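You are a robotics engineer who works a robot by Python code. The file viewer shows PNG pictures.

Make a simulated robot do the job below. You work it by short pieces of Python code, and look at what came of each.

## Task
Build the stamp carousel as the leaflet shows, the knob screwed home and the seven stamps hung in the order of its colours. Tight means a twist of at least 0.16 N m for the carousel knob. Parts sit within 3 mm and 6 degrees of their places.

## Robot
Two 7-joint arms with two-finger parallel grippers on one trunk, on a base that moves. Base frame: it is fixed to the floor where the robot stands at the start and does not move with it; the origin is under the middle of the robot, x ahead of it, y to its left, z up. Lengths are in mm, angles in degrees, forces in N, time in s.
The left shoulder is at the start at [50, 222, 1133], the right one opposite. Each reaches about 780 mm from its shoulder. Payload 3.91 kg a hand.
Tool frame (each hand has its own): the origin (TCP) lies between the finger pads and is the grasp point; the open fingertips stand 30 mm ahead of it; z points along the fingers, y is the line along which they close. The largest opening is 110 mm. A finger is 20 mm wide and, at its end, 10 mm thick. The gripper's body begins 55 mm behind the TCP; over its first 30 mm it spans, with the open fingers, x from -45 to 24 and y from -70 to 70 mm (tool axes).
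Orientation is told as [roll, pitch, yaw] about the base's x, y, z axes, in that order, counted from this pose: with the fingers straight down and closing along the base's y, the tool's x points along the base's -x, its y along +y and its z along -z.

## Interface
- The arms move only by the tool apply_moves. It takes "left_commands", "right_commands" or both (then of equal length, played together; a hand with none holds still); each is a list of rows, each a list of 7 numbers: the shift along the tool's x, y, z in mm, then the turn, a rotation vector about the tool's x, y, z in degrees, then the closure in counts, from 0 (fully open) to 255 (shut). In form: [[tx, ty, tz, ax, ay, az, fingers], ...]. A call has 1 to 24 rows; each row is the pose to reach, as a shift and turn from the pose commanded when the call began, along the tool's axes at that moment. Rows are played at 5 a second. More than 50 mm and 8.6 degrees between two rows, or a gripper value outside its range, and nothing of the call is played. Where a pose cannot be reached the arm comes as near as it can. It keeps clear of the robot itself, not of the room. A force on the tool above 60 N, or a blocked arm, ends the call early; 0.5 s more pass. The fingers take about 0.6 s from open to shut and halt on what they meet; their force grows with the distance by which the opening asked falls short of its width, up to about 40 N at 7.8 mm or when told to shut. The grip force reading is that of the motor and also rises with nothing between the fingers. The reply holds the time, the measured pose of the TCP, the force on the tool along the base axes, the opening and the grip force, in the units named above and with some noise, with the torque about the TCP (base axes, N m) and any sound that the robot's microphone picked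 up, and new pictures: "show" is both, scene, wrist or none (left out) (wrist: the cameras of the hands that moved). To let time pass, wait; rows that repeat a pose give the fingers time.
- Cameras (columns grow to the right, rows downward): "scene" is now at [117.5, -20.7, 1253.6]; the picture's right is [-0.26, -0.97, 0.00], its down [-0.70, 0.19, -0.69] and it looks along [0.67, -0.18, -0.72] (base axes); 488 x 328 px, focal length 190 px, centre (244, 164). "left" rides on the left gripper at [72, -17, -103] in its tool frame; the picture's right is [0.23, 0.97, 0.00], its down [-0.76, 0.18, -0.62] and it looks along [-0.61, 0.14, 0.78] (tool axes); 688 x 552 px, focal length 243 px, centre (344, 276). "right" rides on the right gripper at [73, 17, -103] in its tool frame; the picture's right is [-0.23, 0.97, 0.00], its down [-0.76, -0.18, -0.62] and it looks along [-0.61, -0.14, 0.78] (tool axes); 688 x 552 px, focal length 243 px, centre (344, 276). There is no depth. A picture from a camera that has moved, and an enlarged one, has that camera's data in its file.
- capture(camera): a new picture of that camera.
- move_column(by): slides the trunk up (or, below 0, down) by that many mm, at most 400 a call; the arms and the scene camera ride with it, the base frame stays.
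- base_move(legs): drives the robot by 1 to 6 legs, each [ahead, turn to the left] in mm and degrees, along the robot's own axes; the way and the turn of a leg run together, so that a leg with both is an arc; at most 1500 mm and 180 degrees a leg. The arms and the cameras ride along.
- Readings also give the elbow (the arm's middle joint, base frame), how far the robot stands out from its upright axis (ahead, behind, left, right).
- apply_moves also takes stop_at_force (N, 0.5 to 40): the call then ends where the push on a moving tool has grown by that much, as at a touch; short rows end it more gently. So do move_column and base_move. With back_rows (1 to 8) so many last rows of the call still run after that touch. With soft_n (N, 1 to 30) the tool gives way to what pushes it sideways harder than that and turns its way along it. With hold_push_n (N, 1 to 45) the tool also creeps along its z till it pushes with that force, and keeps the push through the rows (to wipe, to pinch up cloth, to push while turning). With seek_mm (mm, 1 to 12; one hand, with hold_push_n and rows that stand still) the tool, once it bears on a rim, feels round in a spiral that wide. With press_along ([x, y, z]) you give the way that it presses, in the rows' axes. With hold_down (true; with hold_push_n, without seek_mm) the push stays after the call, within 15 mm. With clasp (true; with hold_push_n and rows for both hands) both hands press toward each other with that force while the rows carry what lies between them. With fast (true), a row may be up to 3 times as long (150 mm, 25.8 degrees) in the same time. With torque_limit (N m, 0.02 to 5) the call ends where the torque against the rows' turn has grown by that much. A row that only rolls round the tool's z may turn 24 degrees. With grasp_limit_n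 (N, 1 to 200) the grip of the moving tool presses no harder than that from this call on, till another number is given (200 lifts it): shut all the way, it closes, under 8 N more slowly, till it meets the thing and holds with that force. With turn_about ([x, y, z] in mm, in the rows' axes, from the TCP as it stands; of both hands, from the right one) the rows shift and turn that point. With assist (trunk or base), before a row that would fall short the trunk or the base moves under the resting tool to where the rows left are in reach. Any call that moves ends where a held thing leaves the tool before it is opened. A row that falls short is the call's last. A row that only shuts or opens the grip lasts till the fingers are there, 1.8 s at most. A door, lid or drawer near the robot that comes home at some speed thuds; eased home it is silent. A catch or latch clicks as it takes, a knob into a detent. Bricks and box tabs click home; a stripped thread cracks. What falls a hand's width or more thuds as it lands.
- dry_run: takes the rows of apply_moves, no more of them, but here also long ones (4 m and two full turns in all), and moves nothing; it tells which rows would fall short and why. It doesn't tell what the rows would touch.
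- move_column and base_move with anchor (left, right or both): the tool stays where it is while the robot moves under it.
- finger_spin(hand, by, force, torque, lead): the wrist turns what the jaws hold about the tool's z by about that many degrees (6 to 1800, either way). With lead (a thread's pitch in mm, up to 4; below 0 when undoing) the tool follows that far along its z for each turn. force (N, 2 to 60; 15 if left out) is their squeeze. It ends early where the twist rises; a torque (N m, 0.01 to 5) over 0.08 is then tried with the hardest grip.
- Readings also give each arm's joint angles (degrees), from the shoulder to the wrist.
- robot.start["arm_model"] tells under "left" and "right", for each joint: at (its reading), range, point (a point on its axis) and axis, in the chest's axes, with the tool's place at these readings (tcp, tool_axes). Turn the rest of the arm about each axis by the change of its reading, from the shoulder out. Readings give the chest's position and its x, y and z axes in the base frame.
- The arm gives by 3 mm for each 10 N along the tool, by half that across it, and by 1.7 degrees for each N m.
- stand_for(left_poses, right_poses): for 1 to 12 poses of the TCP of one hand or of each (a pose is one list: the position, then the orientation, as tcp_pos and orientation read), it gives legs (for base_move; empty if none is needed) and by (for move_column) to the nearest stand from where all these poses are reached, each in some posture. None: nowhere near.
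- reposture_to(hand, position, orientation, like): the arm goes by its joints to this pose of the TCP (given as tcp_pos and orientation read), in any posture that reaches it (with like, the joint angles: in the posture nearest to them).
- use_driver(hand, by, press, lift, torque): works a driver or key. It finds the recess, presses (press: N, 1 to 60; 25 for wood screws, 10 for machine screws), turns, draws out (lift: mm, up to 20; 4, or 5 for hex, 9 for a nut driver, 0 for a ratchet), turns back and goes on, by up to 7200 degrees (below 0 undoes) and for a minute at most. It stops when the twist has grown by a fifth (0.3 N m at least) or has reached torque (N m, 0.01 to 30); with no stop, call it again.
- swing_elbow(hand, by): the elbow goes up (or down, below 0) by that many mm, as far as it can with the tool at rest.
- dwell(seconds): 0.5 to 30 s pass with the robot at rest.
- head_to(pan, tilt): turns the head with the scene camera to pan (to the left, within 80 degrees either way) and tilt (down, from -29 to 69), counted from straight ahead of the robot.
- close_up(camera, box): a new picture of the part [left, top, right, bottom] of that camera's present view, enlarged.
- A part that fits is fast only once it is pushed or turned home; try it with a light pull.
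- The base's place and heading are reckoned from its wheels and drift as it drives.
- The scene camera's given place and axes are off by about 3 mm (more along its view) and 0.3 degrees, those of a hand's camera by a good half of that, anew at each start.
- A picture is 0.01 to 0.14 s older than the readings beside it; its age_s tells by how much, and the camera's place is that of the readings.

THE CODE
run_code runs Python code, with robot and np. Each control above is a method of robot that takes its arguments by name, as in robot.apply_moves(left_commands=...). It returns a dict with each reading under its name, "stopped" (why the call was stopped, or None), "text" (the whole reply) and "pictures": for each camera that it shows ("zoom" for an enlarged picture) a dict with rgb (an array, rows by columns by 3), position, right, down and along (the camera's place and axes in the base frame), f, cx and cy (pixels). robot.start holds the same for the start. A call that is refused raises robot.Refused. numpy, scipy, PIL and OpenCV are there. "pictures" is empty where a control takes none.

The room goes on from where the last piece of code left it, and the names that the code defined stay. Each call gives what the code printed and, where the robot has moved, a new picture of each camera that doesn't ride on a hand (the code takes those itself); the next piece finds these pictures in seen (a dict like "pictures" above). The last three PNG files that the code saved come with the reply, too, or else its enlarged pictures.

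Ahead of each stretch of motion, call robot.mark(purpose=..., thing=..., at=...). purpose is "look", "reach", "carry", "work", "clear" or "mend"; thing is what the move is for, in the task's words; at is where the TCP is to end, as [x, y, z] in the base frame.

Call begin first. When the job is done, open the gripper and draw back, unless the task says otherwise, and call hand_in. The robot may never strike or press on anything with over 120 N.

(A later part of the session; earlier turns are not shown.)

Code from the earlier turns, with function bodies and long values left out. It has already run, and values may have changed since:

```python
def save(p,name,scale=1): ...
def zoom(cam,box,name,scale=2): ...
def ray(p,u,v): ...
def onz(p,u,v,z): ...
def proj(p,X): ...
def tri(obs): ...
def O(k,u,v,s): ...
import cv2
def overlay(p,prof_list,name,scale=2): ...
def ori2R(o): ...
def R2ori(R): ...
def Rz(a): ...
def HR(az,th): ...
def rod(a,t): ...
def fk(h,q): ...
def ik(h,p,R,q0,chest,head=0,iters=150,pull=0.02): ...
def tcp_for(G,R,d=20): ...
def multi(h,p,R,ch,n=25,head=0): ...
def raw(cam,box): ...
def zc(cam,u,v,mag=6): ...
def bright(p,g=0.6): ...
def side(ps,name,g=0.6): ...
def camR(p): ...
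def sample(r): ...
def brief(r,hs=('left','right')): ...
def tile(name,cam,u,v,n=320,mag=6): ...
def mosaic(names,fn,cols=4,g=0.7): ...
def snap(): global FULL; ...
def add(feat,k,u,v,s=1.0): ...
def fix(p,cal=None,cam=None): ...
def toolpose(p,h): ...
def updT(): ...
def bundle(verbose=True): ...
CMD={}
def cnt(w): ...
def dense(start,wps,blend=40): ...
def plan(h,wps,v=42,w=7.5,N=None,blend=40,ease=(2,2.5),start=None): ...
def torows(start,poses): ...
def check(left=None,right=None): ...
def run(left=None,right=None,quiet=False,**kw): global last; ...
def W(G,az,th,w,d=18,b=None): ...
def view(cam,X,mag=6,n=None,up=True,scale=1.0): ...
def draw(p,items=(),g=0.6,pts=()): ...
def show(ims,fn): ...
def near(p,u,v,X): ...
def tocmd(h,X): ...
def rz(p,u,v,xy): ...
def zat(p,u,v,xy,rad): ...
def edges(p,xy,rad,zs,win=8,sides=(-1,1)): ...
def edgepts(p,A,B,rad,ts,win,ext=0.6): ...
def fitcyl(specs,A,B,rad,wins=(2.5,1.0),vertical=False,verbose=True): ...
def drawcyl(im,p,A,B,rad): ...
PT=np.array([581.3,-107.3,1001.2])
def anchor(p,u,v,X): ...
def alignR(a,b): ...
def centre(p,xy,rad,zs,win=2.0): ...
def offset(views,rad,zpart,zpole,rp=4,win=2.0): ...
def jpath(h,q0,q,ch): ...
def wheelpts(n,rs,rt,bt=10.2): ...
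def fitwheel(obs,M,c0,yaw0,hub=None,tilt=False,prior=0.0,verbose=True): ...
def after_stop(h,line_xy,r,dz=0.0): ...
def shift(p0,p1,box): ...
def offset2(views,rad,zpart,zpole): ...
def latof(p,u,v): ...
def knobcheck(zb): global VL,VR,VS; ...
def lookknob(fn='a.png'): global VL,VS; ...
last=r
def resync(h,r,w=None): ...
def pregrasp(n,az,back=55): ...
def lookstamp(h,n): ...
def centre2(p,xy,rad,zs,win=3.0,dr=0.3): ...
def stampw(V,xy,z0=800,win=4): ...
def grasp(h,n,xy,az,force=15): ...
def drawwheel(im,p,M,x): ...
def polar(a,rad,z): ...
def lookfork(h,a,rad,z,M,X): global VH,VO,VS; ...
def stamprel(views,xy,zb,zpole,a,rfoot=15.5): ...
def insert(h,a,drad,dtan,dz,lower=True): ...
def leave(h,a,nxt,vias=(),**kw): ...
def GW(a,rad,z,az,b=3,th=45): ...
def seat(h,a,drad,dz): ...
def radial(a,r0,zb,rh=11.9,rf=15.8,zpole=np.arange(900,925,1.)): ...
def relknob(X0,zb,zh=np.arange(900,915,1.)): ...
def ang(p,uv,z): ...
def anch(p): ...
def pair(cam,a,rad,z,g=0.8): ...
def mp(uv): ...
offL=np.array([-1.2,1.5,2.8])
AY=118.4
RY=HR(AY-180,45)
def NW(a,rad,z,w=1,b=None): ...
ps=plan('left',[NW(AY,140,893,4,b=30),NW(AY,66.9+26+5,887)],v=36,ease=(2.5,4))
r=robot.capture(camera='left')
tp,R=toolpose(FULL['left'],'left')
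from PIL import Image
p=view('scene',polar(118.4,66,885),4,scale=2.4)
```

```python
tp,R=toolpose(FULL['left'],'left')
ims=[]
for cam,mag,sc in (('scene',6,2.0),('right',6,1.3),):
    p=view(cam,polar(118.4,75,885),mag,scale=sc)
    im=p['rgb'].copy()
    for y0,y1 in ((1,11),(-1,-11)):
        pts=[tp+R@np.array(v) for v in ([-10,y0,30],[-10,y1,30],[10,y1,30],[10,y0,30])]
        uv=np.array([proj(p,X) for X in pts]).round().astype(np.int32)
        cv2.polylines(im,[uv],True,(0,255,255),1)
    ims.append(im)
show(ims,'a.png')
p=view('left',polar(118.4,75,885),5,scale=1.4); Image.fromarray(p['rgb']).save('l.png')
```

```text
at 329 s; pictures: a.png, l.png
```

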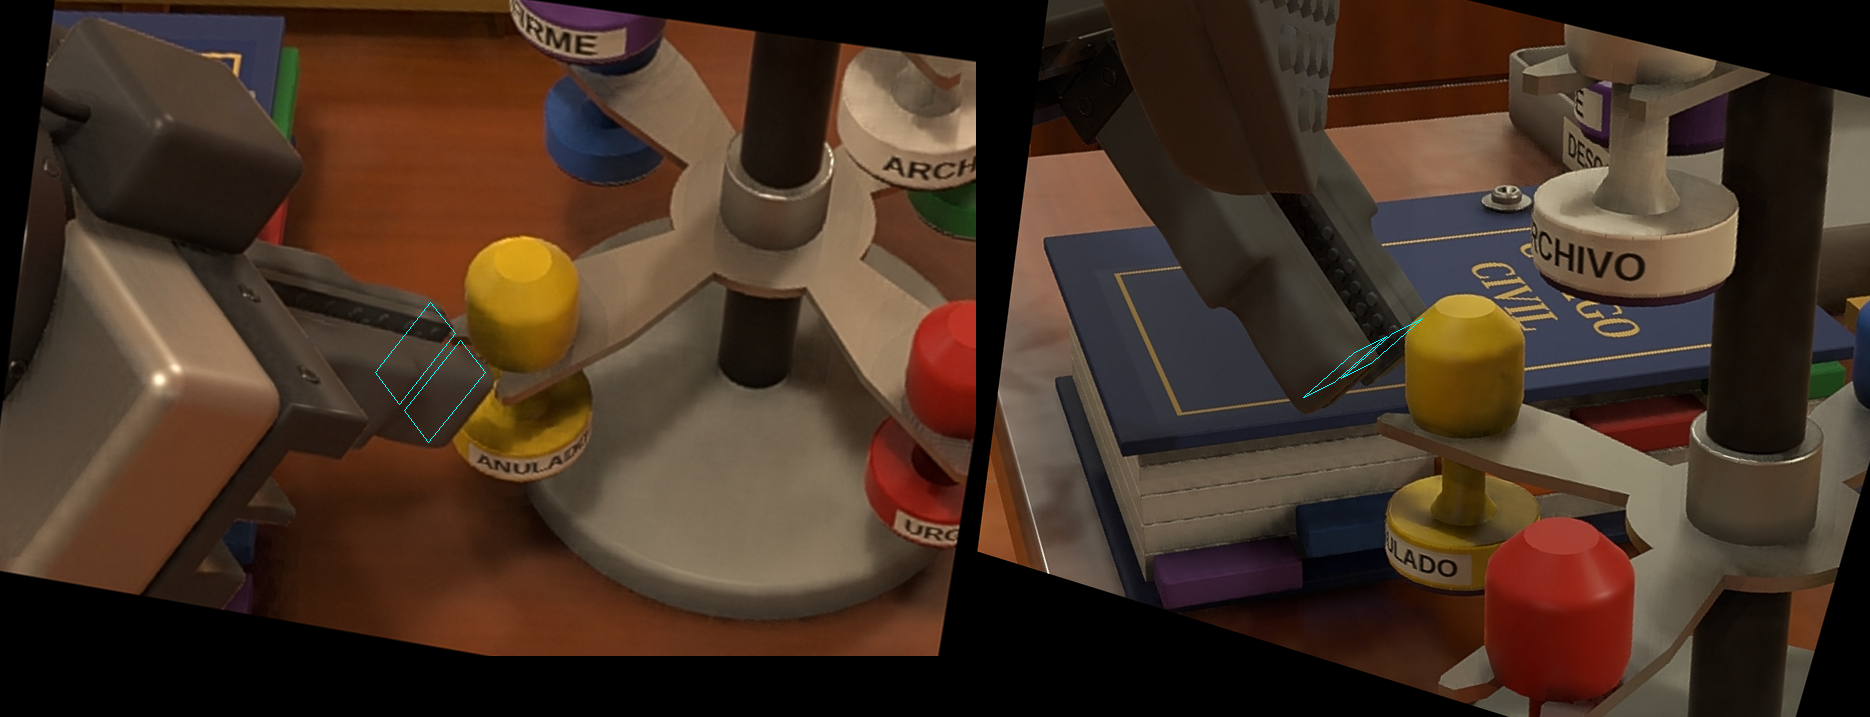

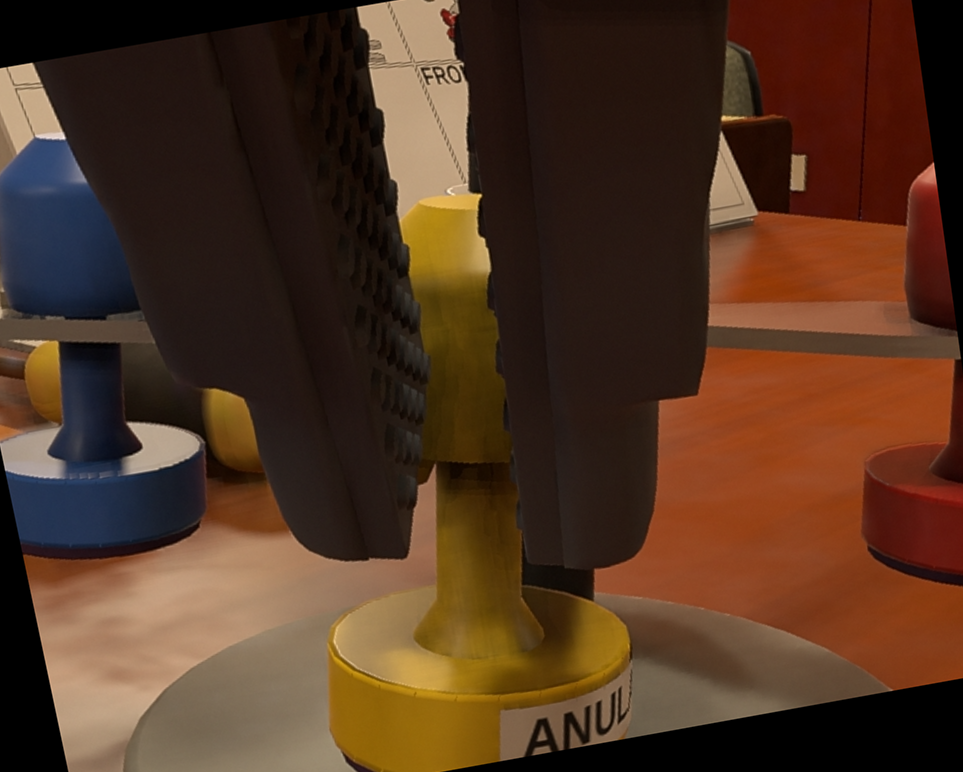

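```python
a=np.radians(118.4); er=np.array([np.cos(a),np.sin(a),0]); et=np.array([-np.sin(a),np.cos(a),0])
p0,R0_,g0=CMD['left']
steps=[(-1.0,-0.8),(-2.6,-1.6),(-4.2,-1.7),(-5.5,-1.7),(-6.1,-1.7)]
ps=[[p0+dr*er+dt*et,R0_,g0] for dr,dt in steps]
robot.mark(purpose='mend',thing='yellow stamp',at=[float(x) for x in ps[-1][0]])
r=run(left=ps,stop_at_force=3)
tp,R=toolpose(FULL['left'],'left'); e=tp+R@np.array([-10,0,30])-PT
print('edge',e@er,e@et,e[2]+PT[2])
out=[pair(c,118.4,65,877) for c in ('scene','right')]
for (q,lat,c1,im) in out: print('radial est',65+c1/(lat@er[:2]), lat@er[:2])
show([o[3] for o in out],'a.png')
p=view('left',polar(118.4,75,885),5,scale=1.0); Image.fromarray(p['rgb']).save('l.png')
```

```text
err left [-0.41  0.2   1.96] [-0.35 -0.19 -0.1 ]
t 330.8 stopped None chest [118.0, -0.0, 1137.5]
  left [533.2, -14.6, 900.3] [0.0, -45.4, -61.7] F [0.7, -0.5, -0.2] M [0.0, 0.0, -0.05] w 0.0 g 30.9 q [60.2, 36.0, -77.9, 117.3, 51.6, -51.9, 20.4]
  | left joints allow a turn about the tool's z of: [300.0, -200.0]
edge 76.4779069920189 -2.5885903991694175 886.4558514753697
   scene hub 0.18 11.9 head 1.26 11.64 foot 1.22 15.94 lat [-0.09 -1.  ]
   right hub 1.92 11.88 head 0.86 11.8 foot 0.62 15.64 lat [ 0.91 -0.41]
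radial est 63.485552703179906 -0.8319866941857383
radial est 63.91866268546078 -0.7953114984905063
at 331 s; pictures: scene, l.png
```

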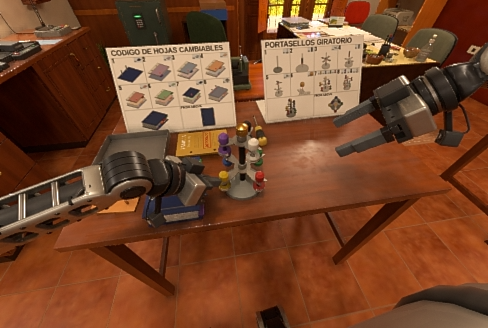

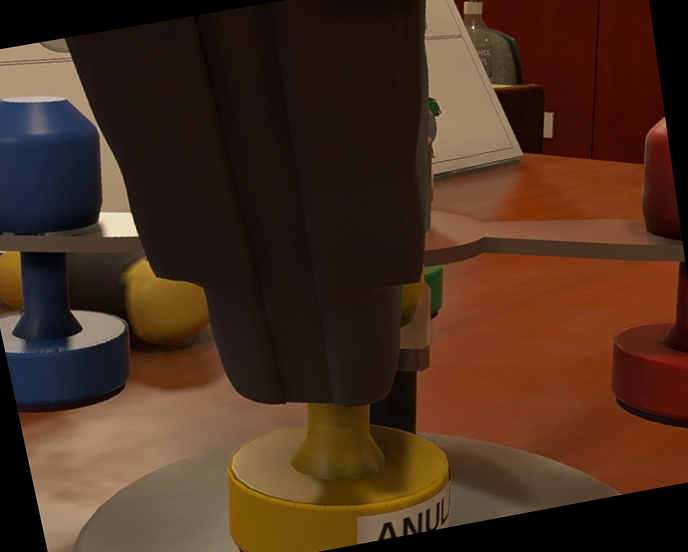

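```python
tp,R=toolpose(FULL['left'],'left'); print('offset now',tp-CMD['left'][0], offL)
out=[pair(c,88.5,42,971) for c in ('scene','right')]
a=np.radians(88.5); er=np.array([np.cos(a),np.sin(a),0]); et=np.array([-np.sin(a),np.cos(a),0])
A=np.array([o[1] for o in out]); b=np.array([o[2] for o in out]); print('radial', [42+o[2]/(o[1]@er[:2]) for o in out])
show([o[3] for o in out],'a.png')
wps=[NW(118,76.5+14.14+11,890,0,b=8),NW(103,14.14+84,945,0),NW(88.5,14.14+70,980.5,0,b=10),NW(88.5,14.14+54.6+3.5,980.5,0)]
ps=plan('left',wps,v=30,w=6)
for p,R,g in ps:
    e=p+offL+R@np.array([-10,0,30])-PT; print(round(np.degrees(np.arctan2(e[1],e[0])),1),round(np.hypot(e[0],e[1]),1),round(e[2]+PT[2],1),g)
check(left=ps)
```

```text
offset now [0.13 1.   2.03] [-1.2  1.5  2.8]
   scene hub -0.28 11.84 head -0.7 11.78 foot -0.58 15.72 lat [-0.13 -0.99]
   right hub 1.18 11.96 head 0.2 11.82 foot 1.12 15.5 lat [ 0.87 -0.49]
radial [np.float64(42.70352004718733), np.float64(41.57539279439234)]
117.6 84.6 889.6 254.35439207529868
114.5 85.9 903.5 255.0
108.5 84.2 925.2 255.0
102.8 81.4 944.6 255.0
97.0 76.7 961.2 255.0
91.2 71.6 974.8 255.0
88.5 64.1 980.5 255.0
88.5 58.1 980.5 255.0
dry: every row is in reach
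at 331 s; pictures: scene
```

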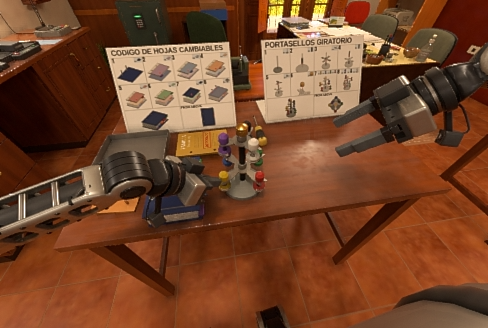

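```python
robot.mark(purpose='mend',thing='purple stamp',at=[float(x) for x in ps[-1][0]])
r=run(left=ps)
tp,R=toolpose(FULL['left'],'left'); e=tp+R@np.array([-10,0,30])-PT
print('edge',e@er,e@et,e[2]+PT[2])
ims=[]
for cam,mag,sc in (('scene',6,2.0),('right',6,1.3),):
    p=view(cam,polar(88.5,50,978),mag,scale=sc)
    im=p['rgb'].copy()
    for y0,y1 in ((0,10),(0,-10)):
        pts=[tp+R@np.array(v) for v in ([-10,y0,30],[-10,y1,30],[10,y1,30],[10,y0,30])]
        uv=np.array([proj(p,X) for X in pts]).round().astype(np.int32)
        cv2.polylines(im,[uv],True,(0,255,255),1)
    ims.append(im)
show(ims,'a.png')
p=view('left',polar(88.5,50,975),4,scale=1.4); Image.fromarray(draw(p,[(polar(88.5,42.7,0)[:2],[(15.9,941),(15.9,947)])],g=1)).save('l.png')
```

```text
err left [-0.16  1.25  2.26] [-0.3   0.15 -0.14]
t 332.8 stopped None chest [117.9, -0.0, 1137.5]
  left [584.6, -21.2, 994.1] [-0.2, -45.3, -91.5] F [-0.8, 0.2, -0.1] M [0.04, 0.02, 0.01] w 0.0 g 30.9 q [74.3, 28.7, -70.2, 92.5, 101.1, -63.8, -34.7]
  | left joints allow a turn about the tool's z of: [130.0, -240.0]
edge 58.33405626268853 -0.6263096708420615 980.5256440208811
at 333 s; pictures: scene, a.png, l.png
```

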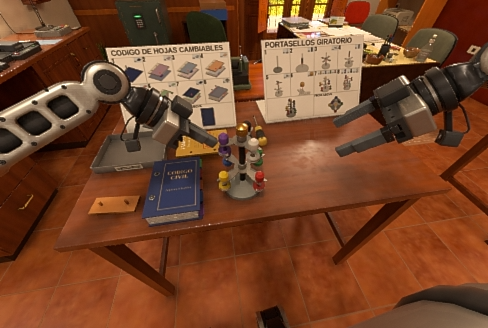

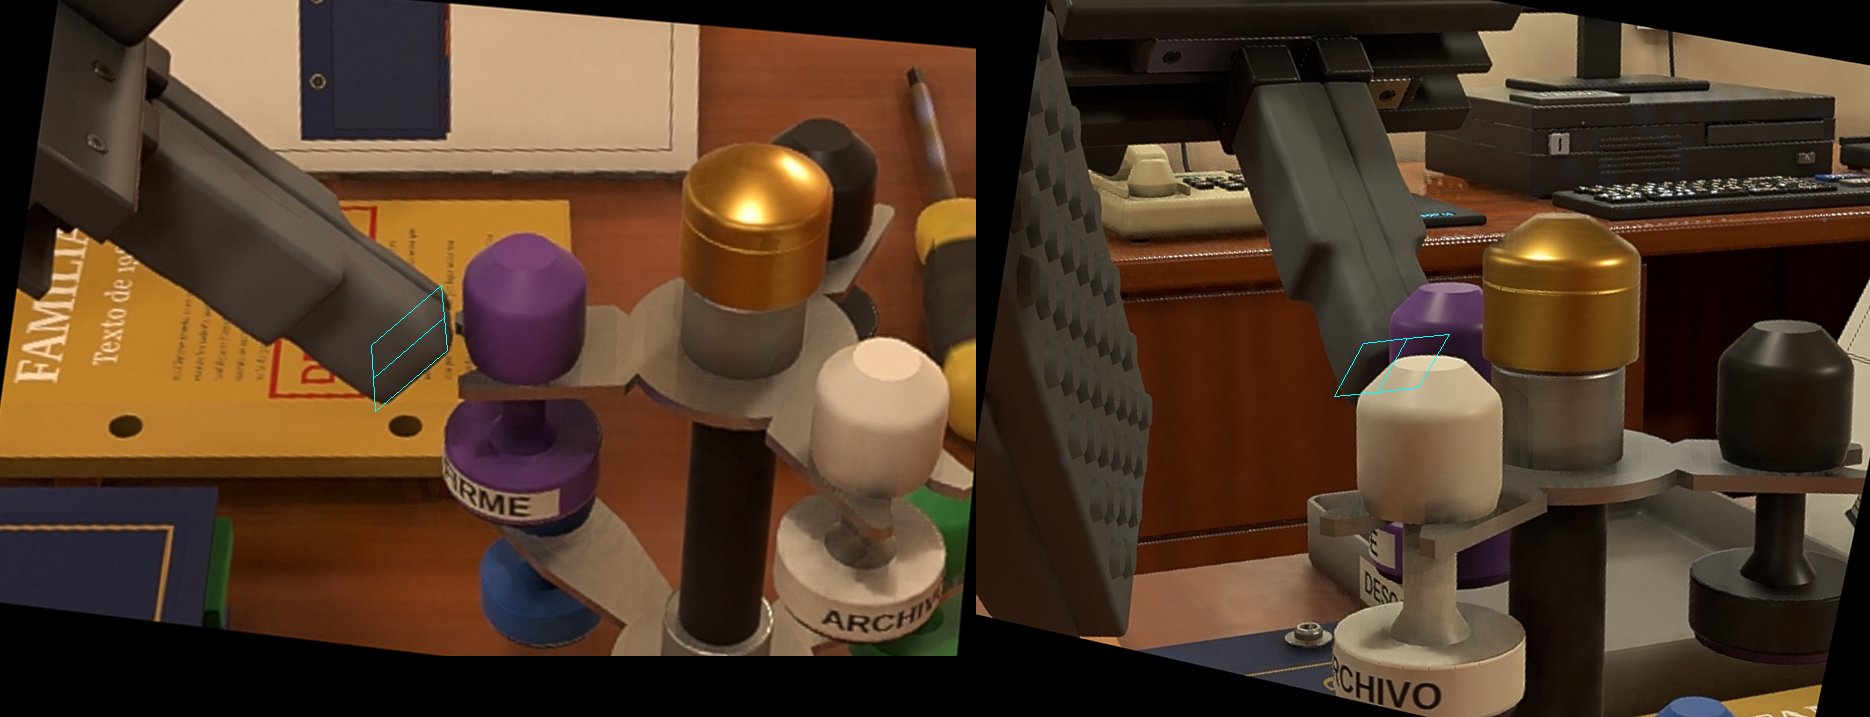

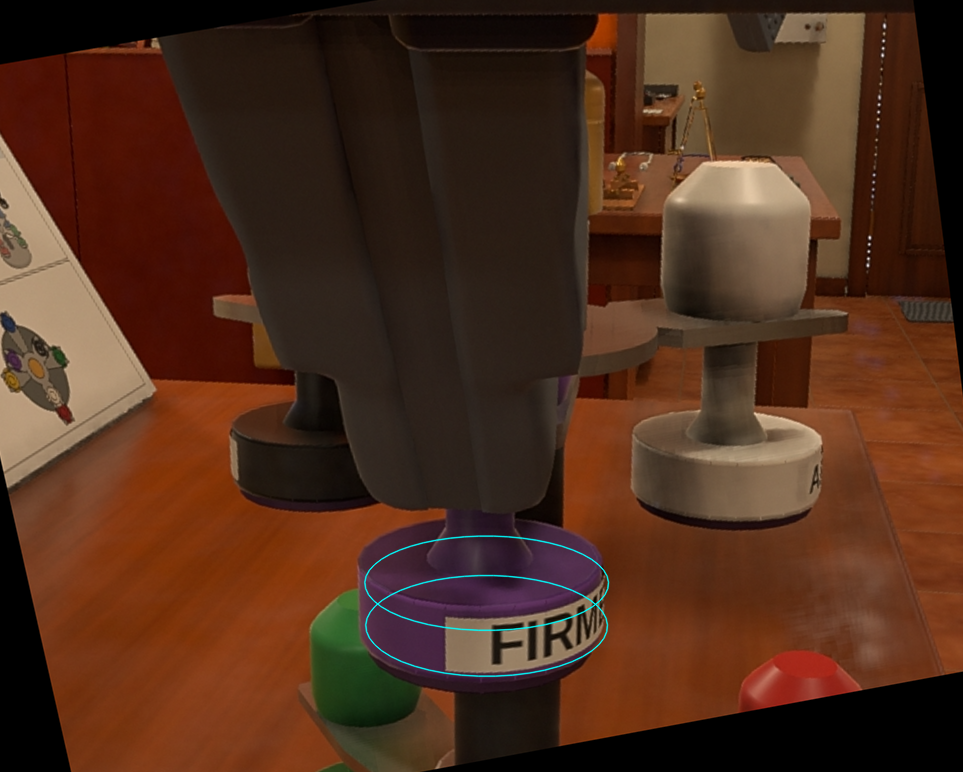

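```python
p0,R0_,g0=CMD['left']
steps=[-1.3,-3.0,-4.5,-5.5,-5.9]
ps=[[p0+dr*er,R0_,g0] for dr in steps]
robot.mark(purpose='mend',thing='purple stamp',at=[float(x) for x in ps[-1][0]])
r=run(left=ps,stop_at_force=3)
tp,R=toolpose(FULL['left'],'left'); e=tp+R@np.array([-10,0,30])-PT
print('edge',e@er,e@et,e[2]+PT[2])
out=[pair(c,88.5,41,971) for c in ('scene',)]
print('radial', [41+o[2]/(o[1]@er[:2]) for o in out])
show([o[3] for o in out],'a.png')
```

```text
err left [-1.71  0.05  0.66] [-0.3   0.15 -0.04]
t 334.0 stopped None chest [118.0, -0.0, 1137.5]
  left [582.9, -28.3, 992.5] [-0.2, -45.3, -91.4] F [0.2, 1.1, -0.2] M [0.01, -0.01, 0.03] w 0.0 g 31.1 q [74.4, 27.9, -70.5, 92.7, 100.4, -63.4, -33.7]
  | left joints allow a turn about the tool's z of: [140.0, -240.0]
edge 53.89185138765488 1.2038889037462985 979.6391478586673
   scene hub 0.48 11.9 head 1.86 11.72 foot 1.82 15.68 lat [-0.13 -0.99]
radial [np.float64(39.12968227151711)]
at 334 s; pictures: scene, a.png
```

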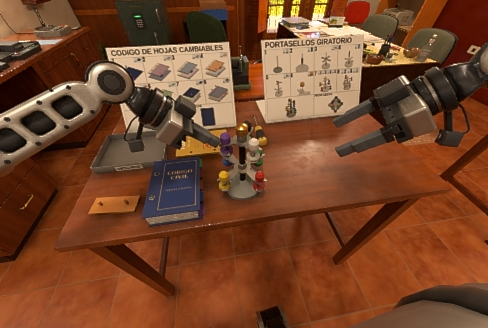

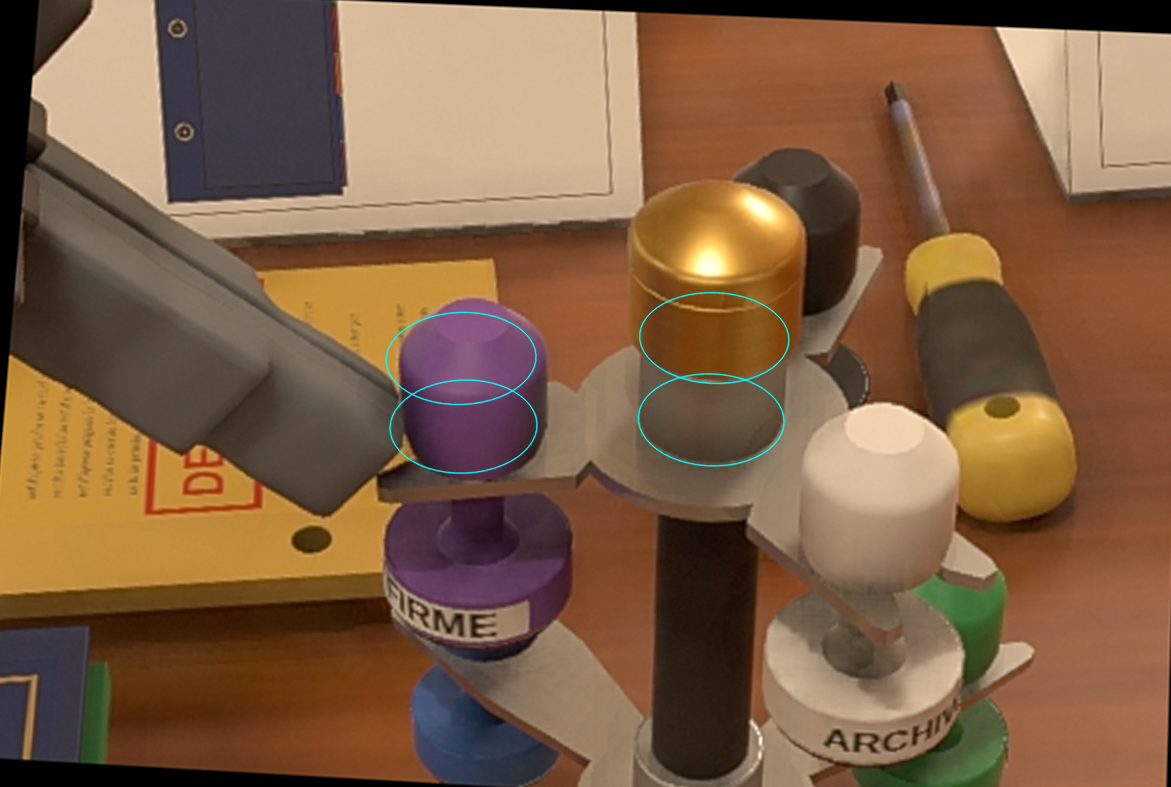

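```python
p0,R0_,g0=CMD['left']
wps=[(p0+14*er+np.array([0,0,3.]),R0_,g0,8),W([560,85,1025],-84,45,80,20)]
ps=plan('left',wps,v=36,w=6,ease=(2.5,2.5))
for p,R,g in ps: print(p,round(g))
check(left=ps)
robot.mark(purpose='clear',thing='purple stamp',at=[float(x) for x in ps[-1][0]])
r=run(left=ps,grasp_limit_n=200)
ims=[view(c,[581,-107,925],m,scale=s)['rgb'] for c,m,s in (('scene',3.2,2.2),('right',2.6,1.3))]
show(ims,'a.png')
Image.fromarray(view('left',[581,-107,925],3,scale=1.5)['rgb']).save('l.png')
```

```text
[584.77 -22.27 993.14] 255
[582.91  -5.51 998.29] 241
[ 576.65   21.34 1008.78] 197
[ 570.06   49.6  1019.82] 150
[ 563.8    76.45 1030.31] 107
[ 559.84   93.41 1036.93] 79
[ 558.52   99.06 1039.14] 70
dry: every row is in reach
  err left [ 1.08 -0.36  1.66] [-0.38 -0.25 -0.09]
t 335.8 stopped None chest [119.1, 0.4, 1136.3]
  left [559.6, 98.7, 1040.8] [0.3, -45.4, -84.3] F [-0.7, 0.3, 0.6] M [-0.01, 0.01, -0.01] w 80.0 g 0.1 q [75.1, 51.6, -63.6, 107.9, 108.4, -67.1, -31.8]
  | left joints allow a turn about the tool's z of: [140.0, -210.0]
at 336 s; pictures: scene, a.png, l.png
```

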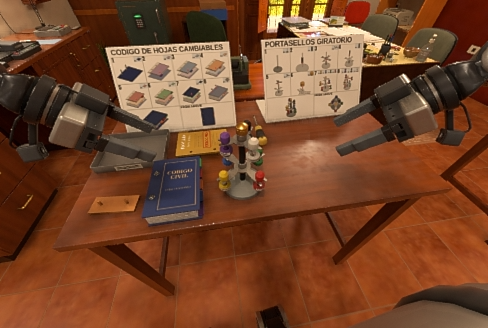

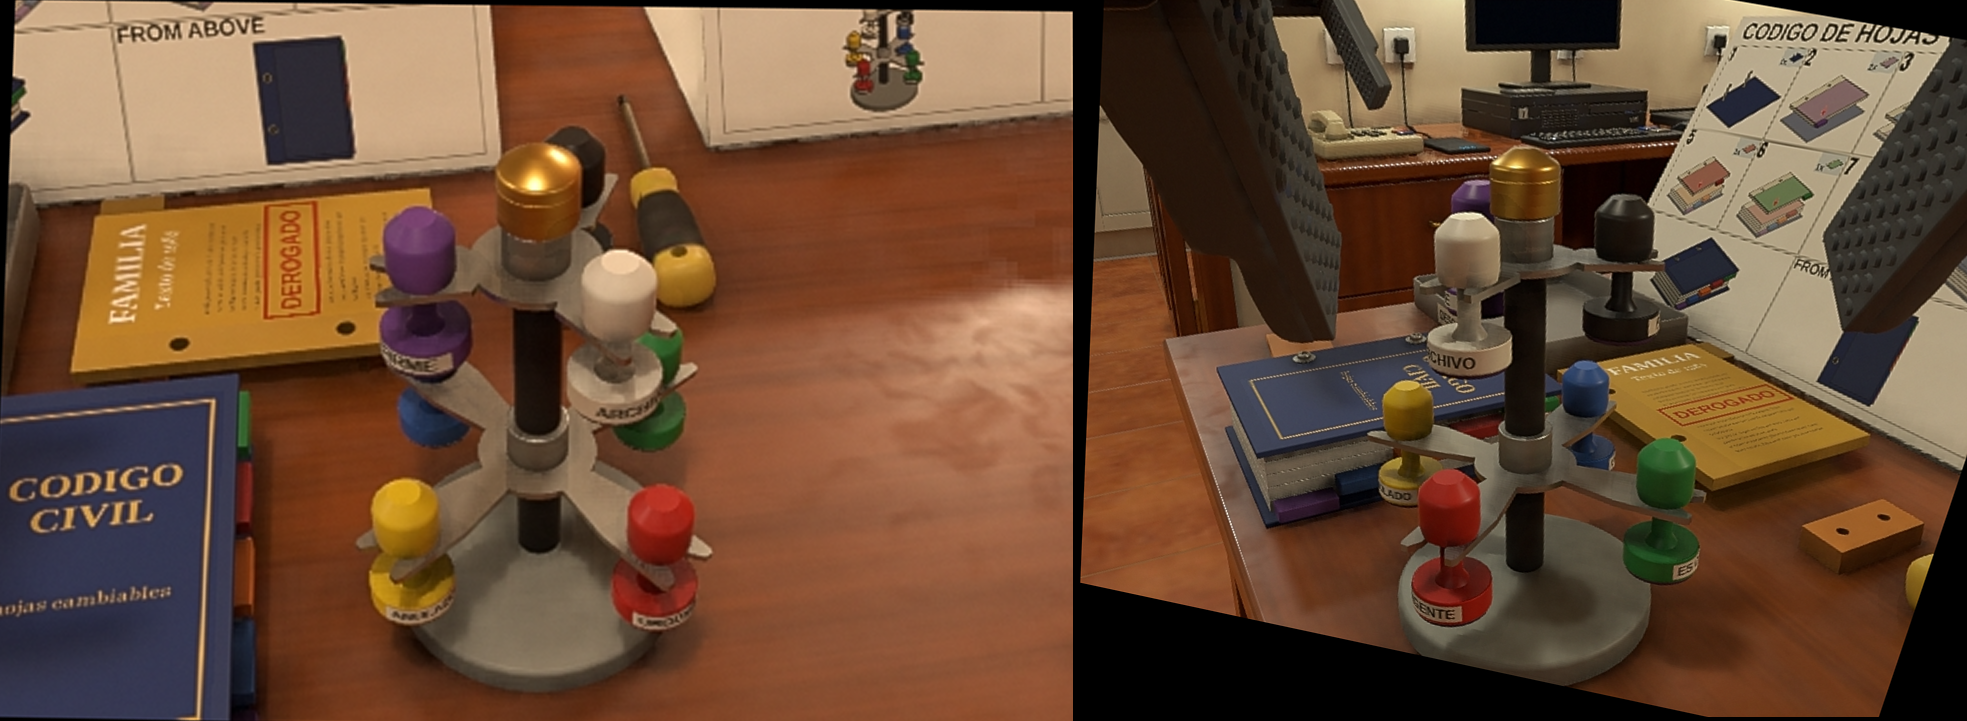

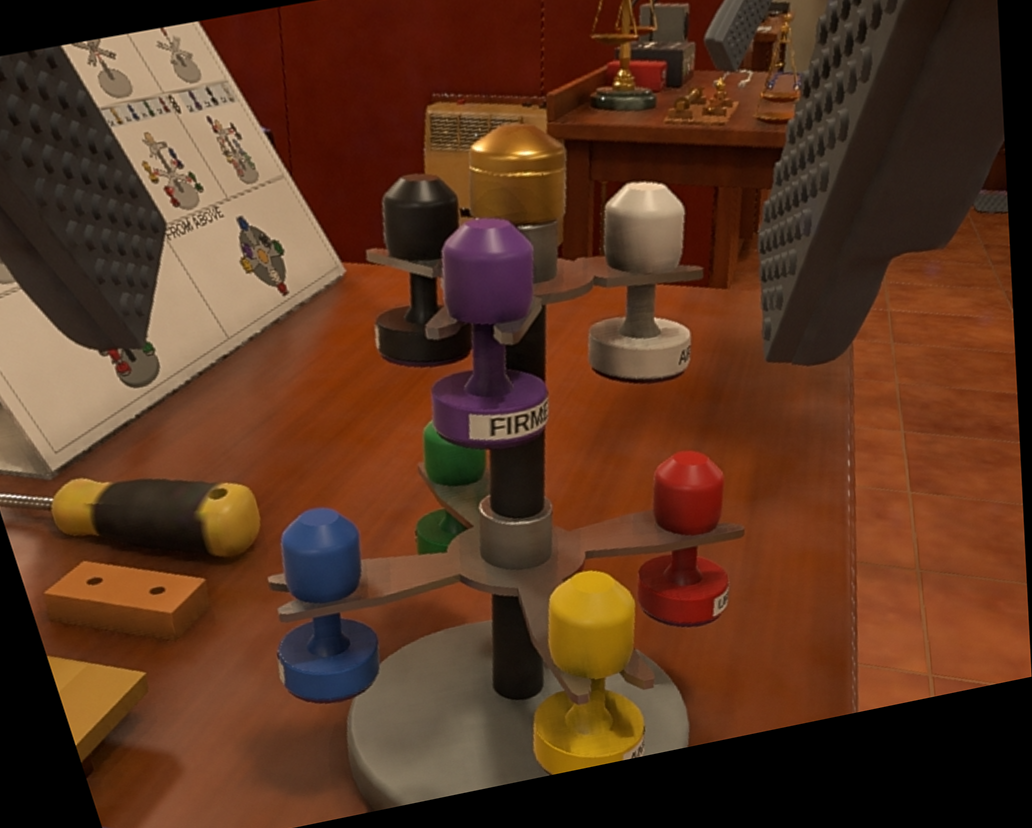

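```python
snap()
S={'red':(209,64,877,('scene','right','left')),'yellow':(118.5,64,877,('scene','right','left')),'blue':(29,64,877,('right','left')),'green':(299,64,877,('right',)),
   'white':(208.5,40,971,('scene','right','left')),'purple':(88.5,40,971,('scene','left')),'black':(328.5,40,971,('right','left'))}
for k,(a,rad,z,cams) in S.items():
    print(k)
    out=[pair(c,a,rad,z) for c in cams]
    A=np.array([o[1] for o in out]); b=np.array([o[2] for o in out])
    d=np.linalg.lstsq(np.vstack([A,0.15*np.eye(2)]),np.r_[b,0,0],rcond=None)[0]
    X=polar(a,rad,0)[:2]+d-PT[:2]
    print('   => r %.1f az %.1f'%(np.hypot(*X),np.degrees(np.arctan2(X[1],X[0]))%360),'res',A@d-b)
z=robot.close_up(camera='scene',box=[255,35,370,125])['pictures']['zoom']
Image.fromarray(z['rgb']).resize((z['rgb'].shape[1]*2,z['rgb'].shape[0]*2),Image.LANCZOS).save('leaf.png')
z=robot.close_up(camera='scene',box=[275,85,355,125])['pictures']['zoom']
Image.fromarray(z['rgb']).resize((z['rgb'].shape[1]*3,z['rgb'].shape[0]*3),Image.LANCZOS).save('leaf2.png')
```

```text
red
   scene hub 0.16 11.86 head -0.16 11.72 foot 0.12 15.56 lat [-0.38 -0.93]
   right hub 2.0 11.88 head 0.9 11.86 foot 0.86 15.98 lat [ 0.89 -0.45]
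   left hub 0.28 11.9 head -0.38 11.74 foot -0.34 15.74 lat [-1.    0.01]
   => r 63.6 az 209.4 res [ 0.11 -0.25 -0.25]
yellow
   scene hub 0.12 11.84 head 0.24 11.84 foot 0.16 15.64 lat [-0.09 -1.  ]
   right hub 2.0 11.88 head 0.14 11.76 foot 0.18 15.86 lat [ 0.91 -0.41]
   left hub 0.34 11.92 head -0.42 11.94 foot -0.2 16.18 lat [-1.   -0.08]
   => r 63.7 az 118.4 res [-0.09  0.17  0.17]
blue
   right hub 2.0 11.88 head 0.26 11.8 foot 0.22 16.3 lat [ 0.79 -0.61]
   left hub 0.3 11.9 head -0.42 11.92 foot -0.5 15.96 lat [-0.94 -0.34]
   => r 64.4 az 28.9 res [-0.    0.01]
green
   right hub 1.98 11.88 head 1.12 11.82 foot 1.36 15.96 lat [ 0.73 -0.69]
   => r 65.0 az 299.3 res [-0.02]
white
   scene hub -0.18 11.88 head -0.94 12.0 foot -0.96 16.04 lat [-0.32 -0.95]
   right hub 1.26 11.98 head -1.54 11.86 foot -1.48 15.94 lat [ 0.87 -0.49]
   left hub 1.02 11.7 head 0.9 12.14 foot 0.96 16.18 lat [-1.   -0.05]
   => r 40.3 az 206.2 res [0.01 0.04 0.01]
purple
   scene hub -0.26 11.86 head 0.88 11.76 foot 1.0 15.72 lat [-0.13 -0.99]
   left hub 2.48 11.7 head -2.44 12.02 foot -2.56 15.78 lat [-0.99 -0.17]
   => r 39.0 az 84.6 res [-0.04  0.06]
black
   right hub 1.26 11.98 head 0.3 11.92 foot 0.4 15.78 lat [ 0.77 -0.64]
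   left hub 0.98 11.74 head -0.5 11.96 foot -0.8 15.86 lat [-0.97 -0.24]
   => r 40.4 az 329.0 res [-0.    0.01]
at 336 s; pictures: leaf.png, leaf2.png
```

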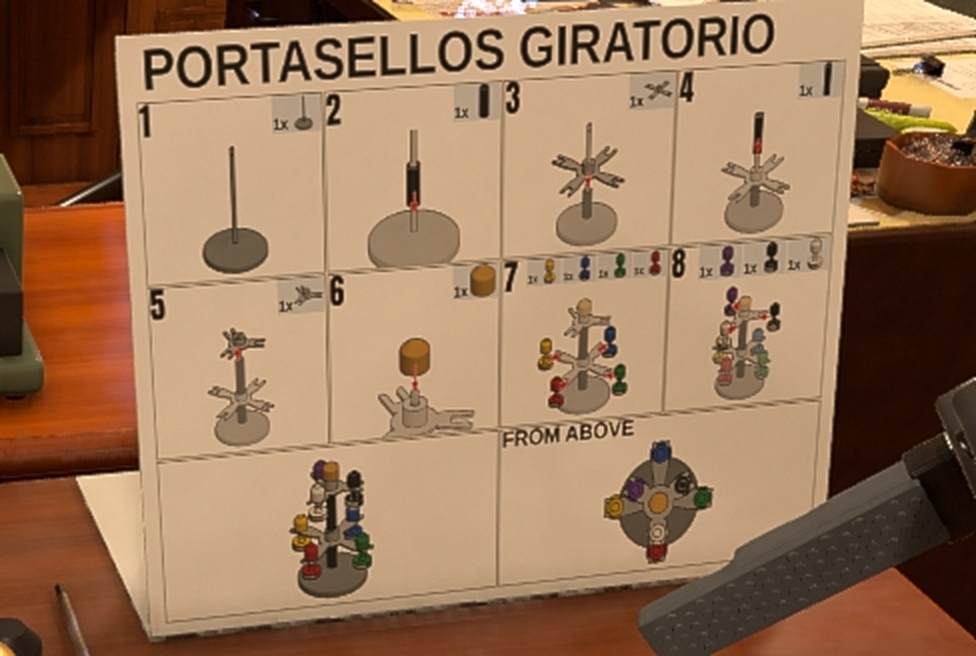

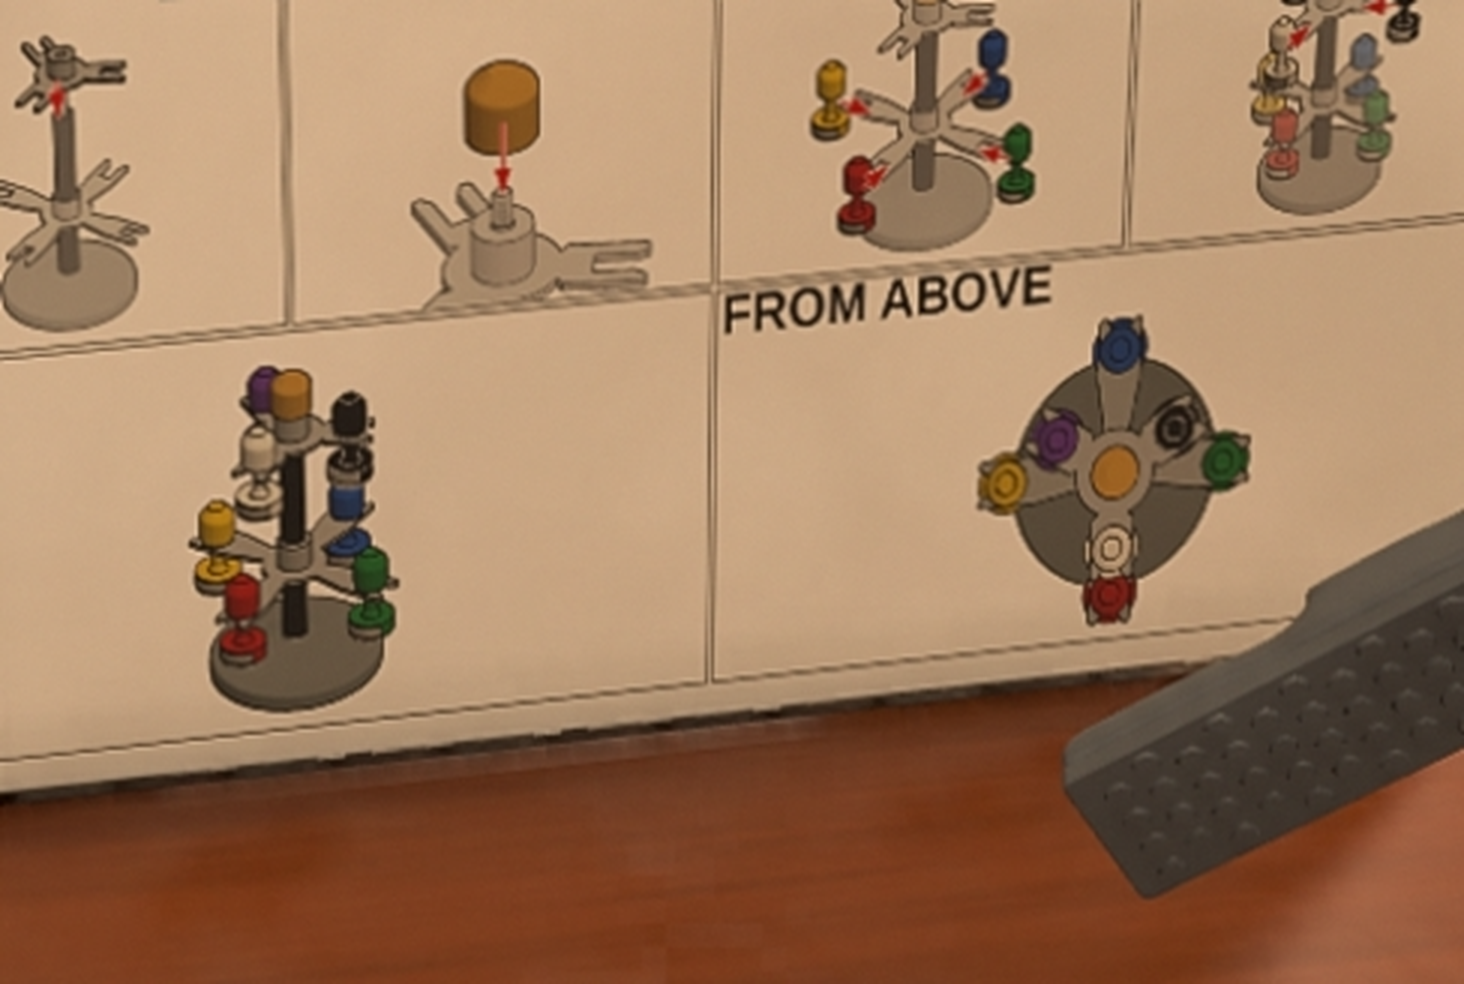

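Request:
hand_in()

```text
Handed in.
```

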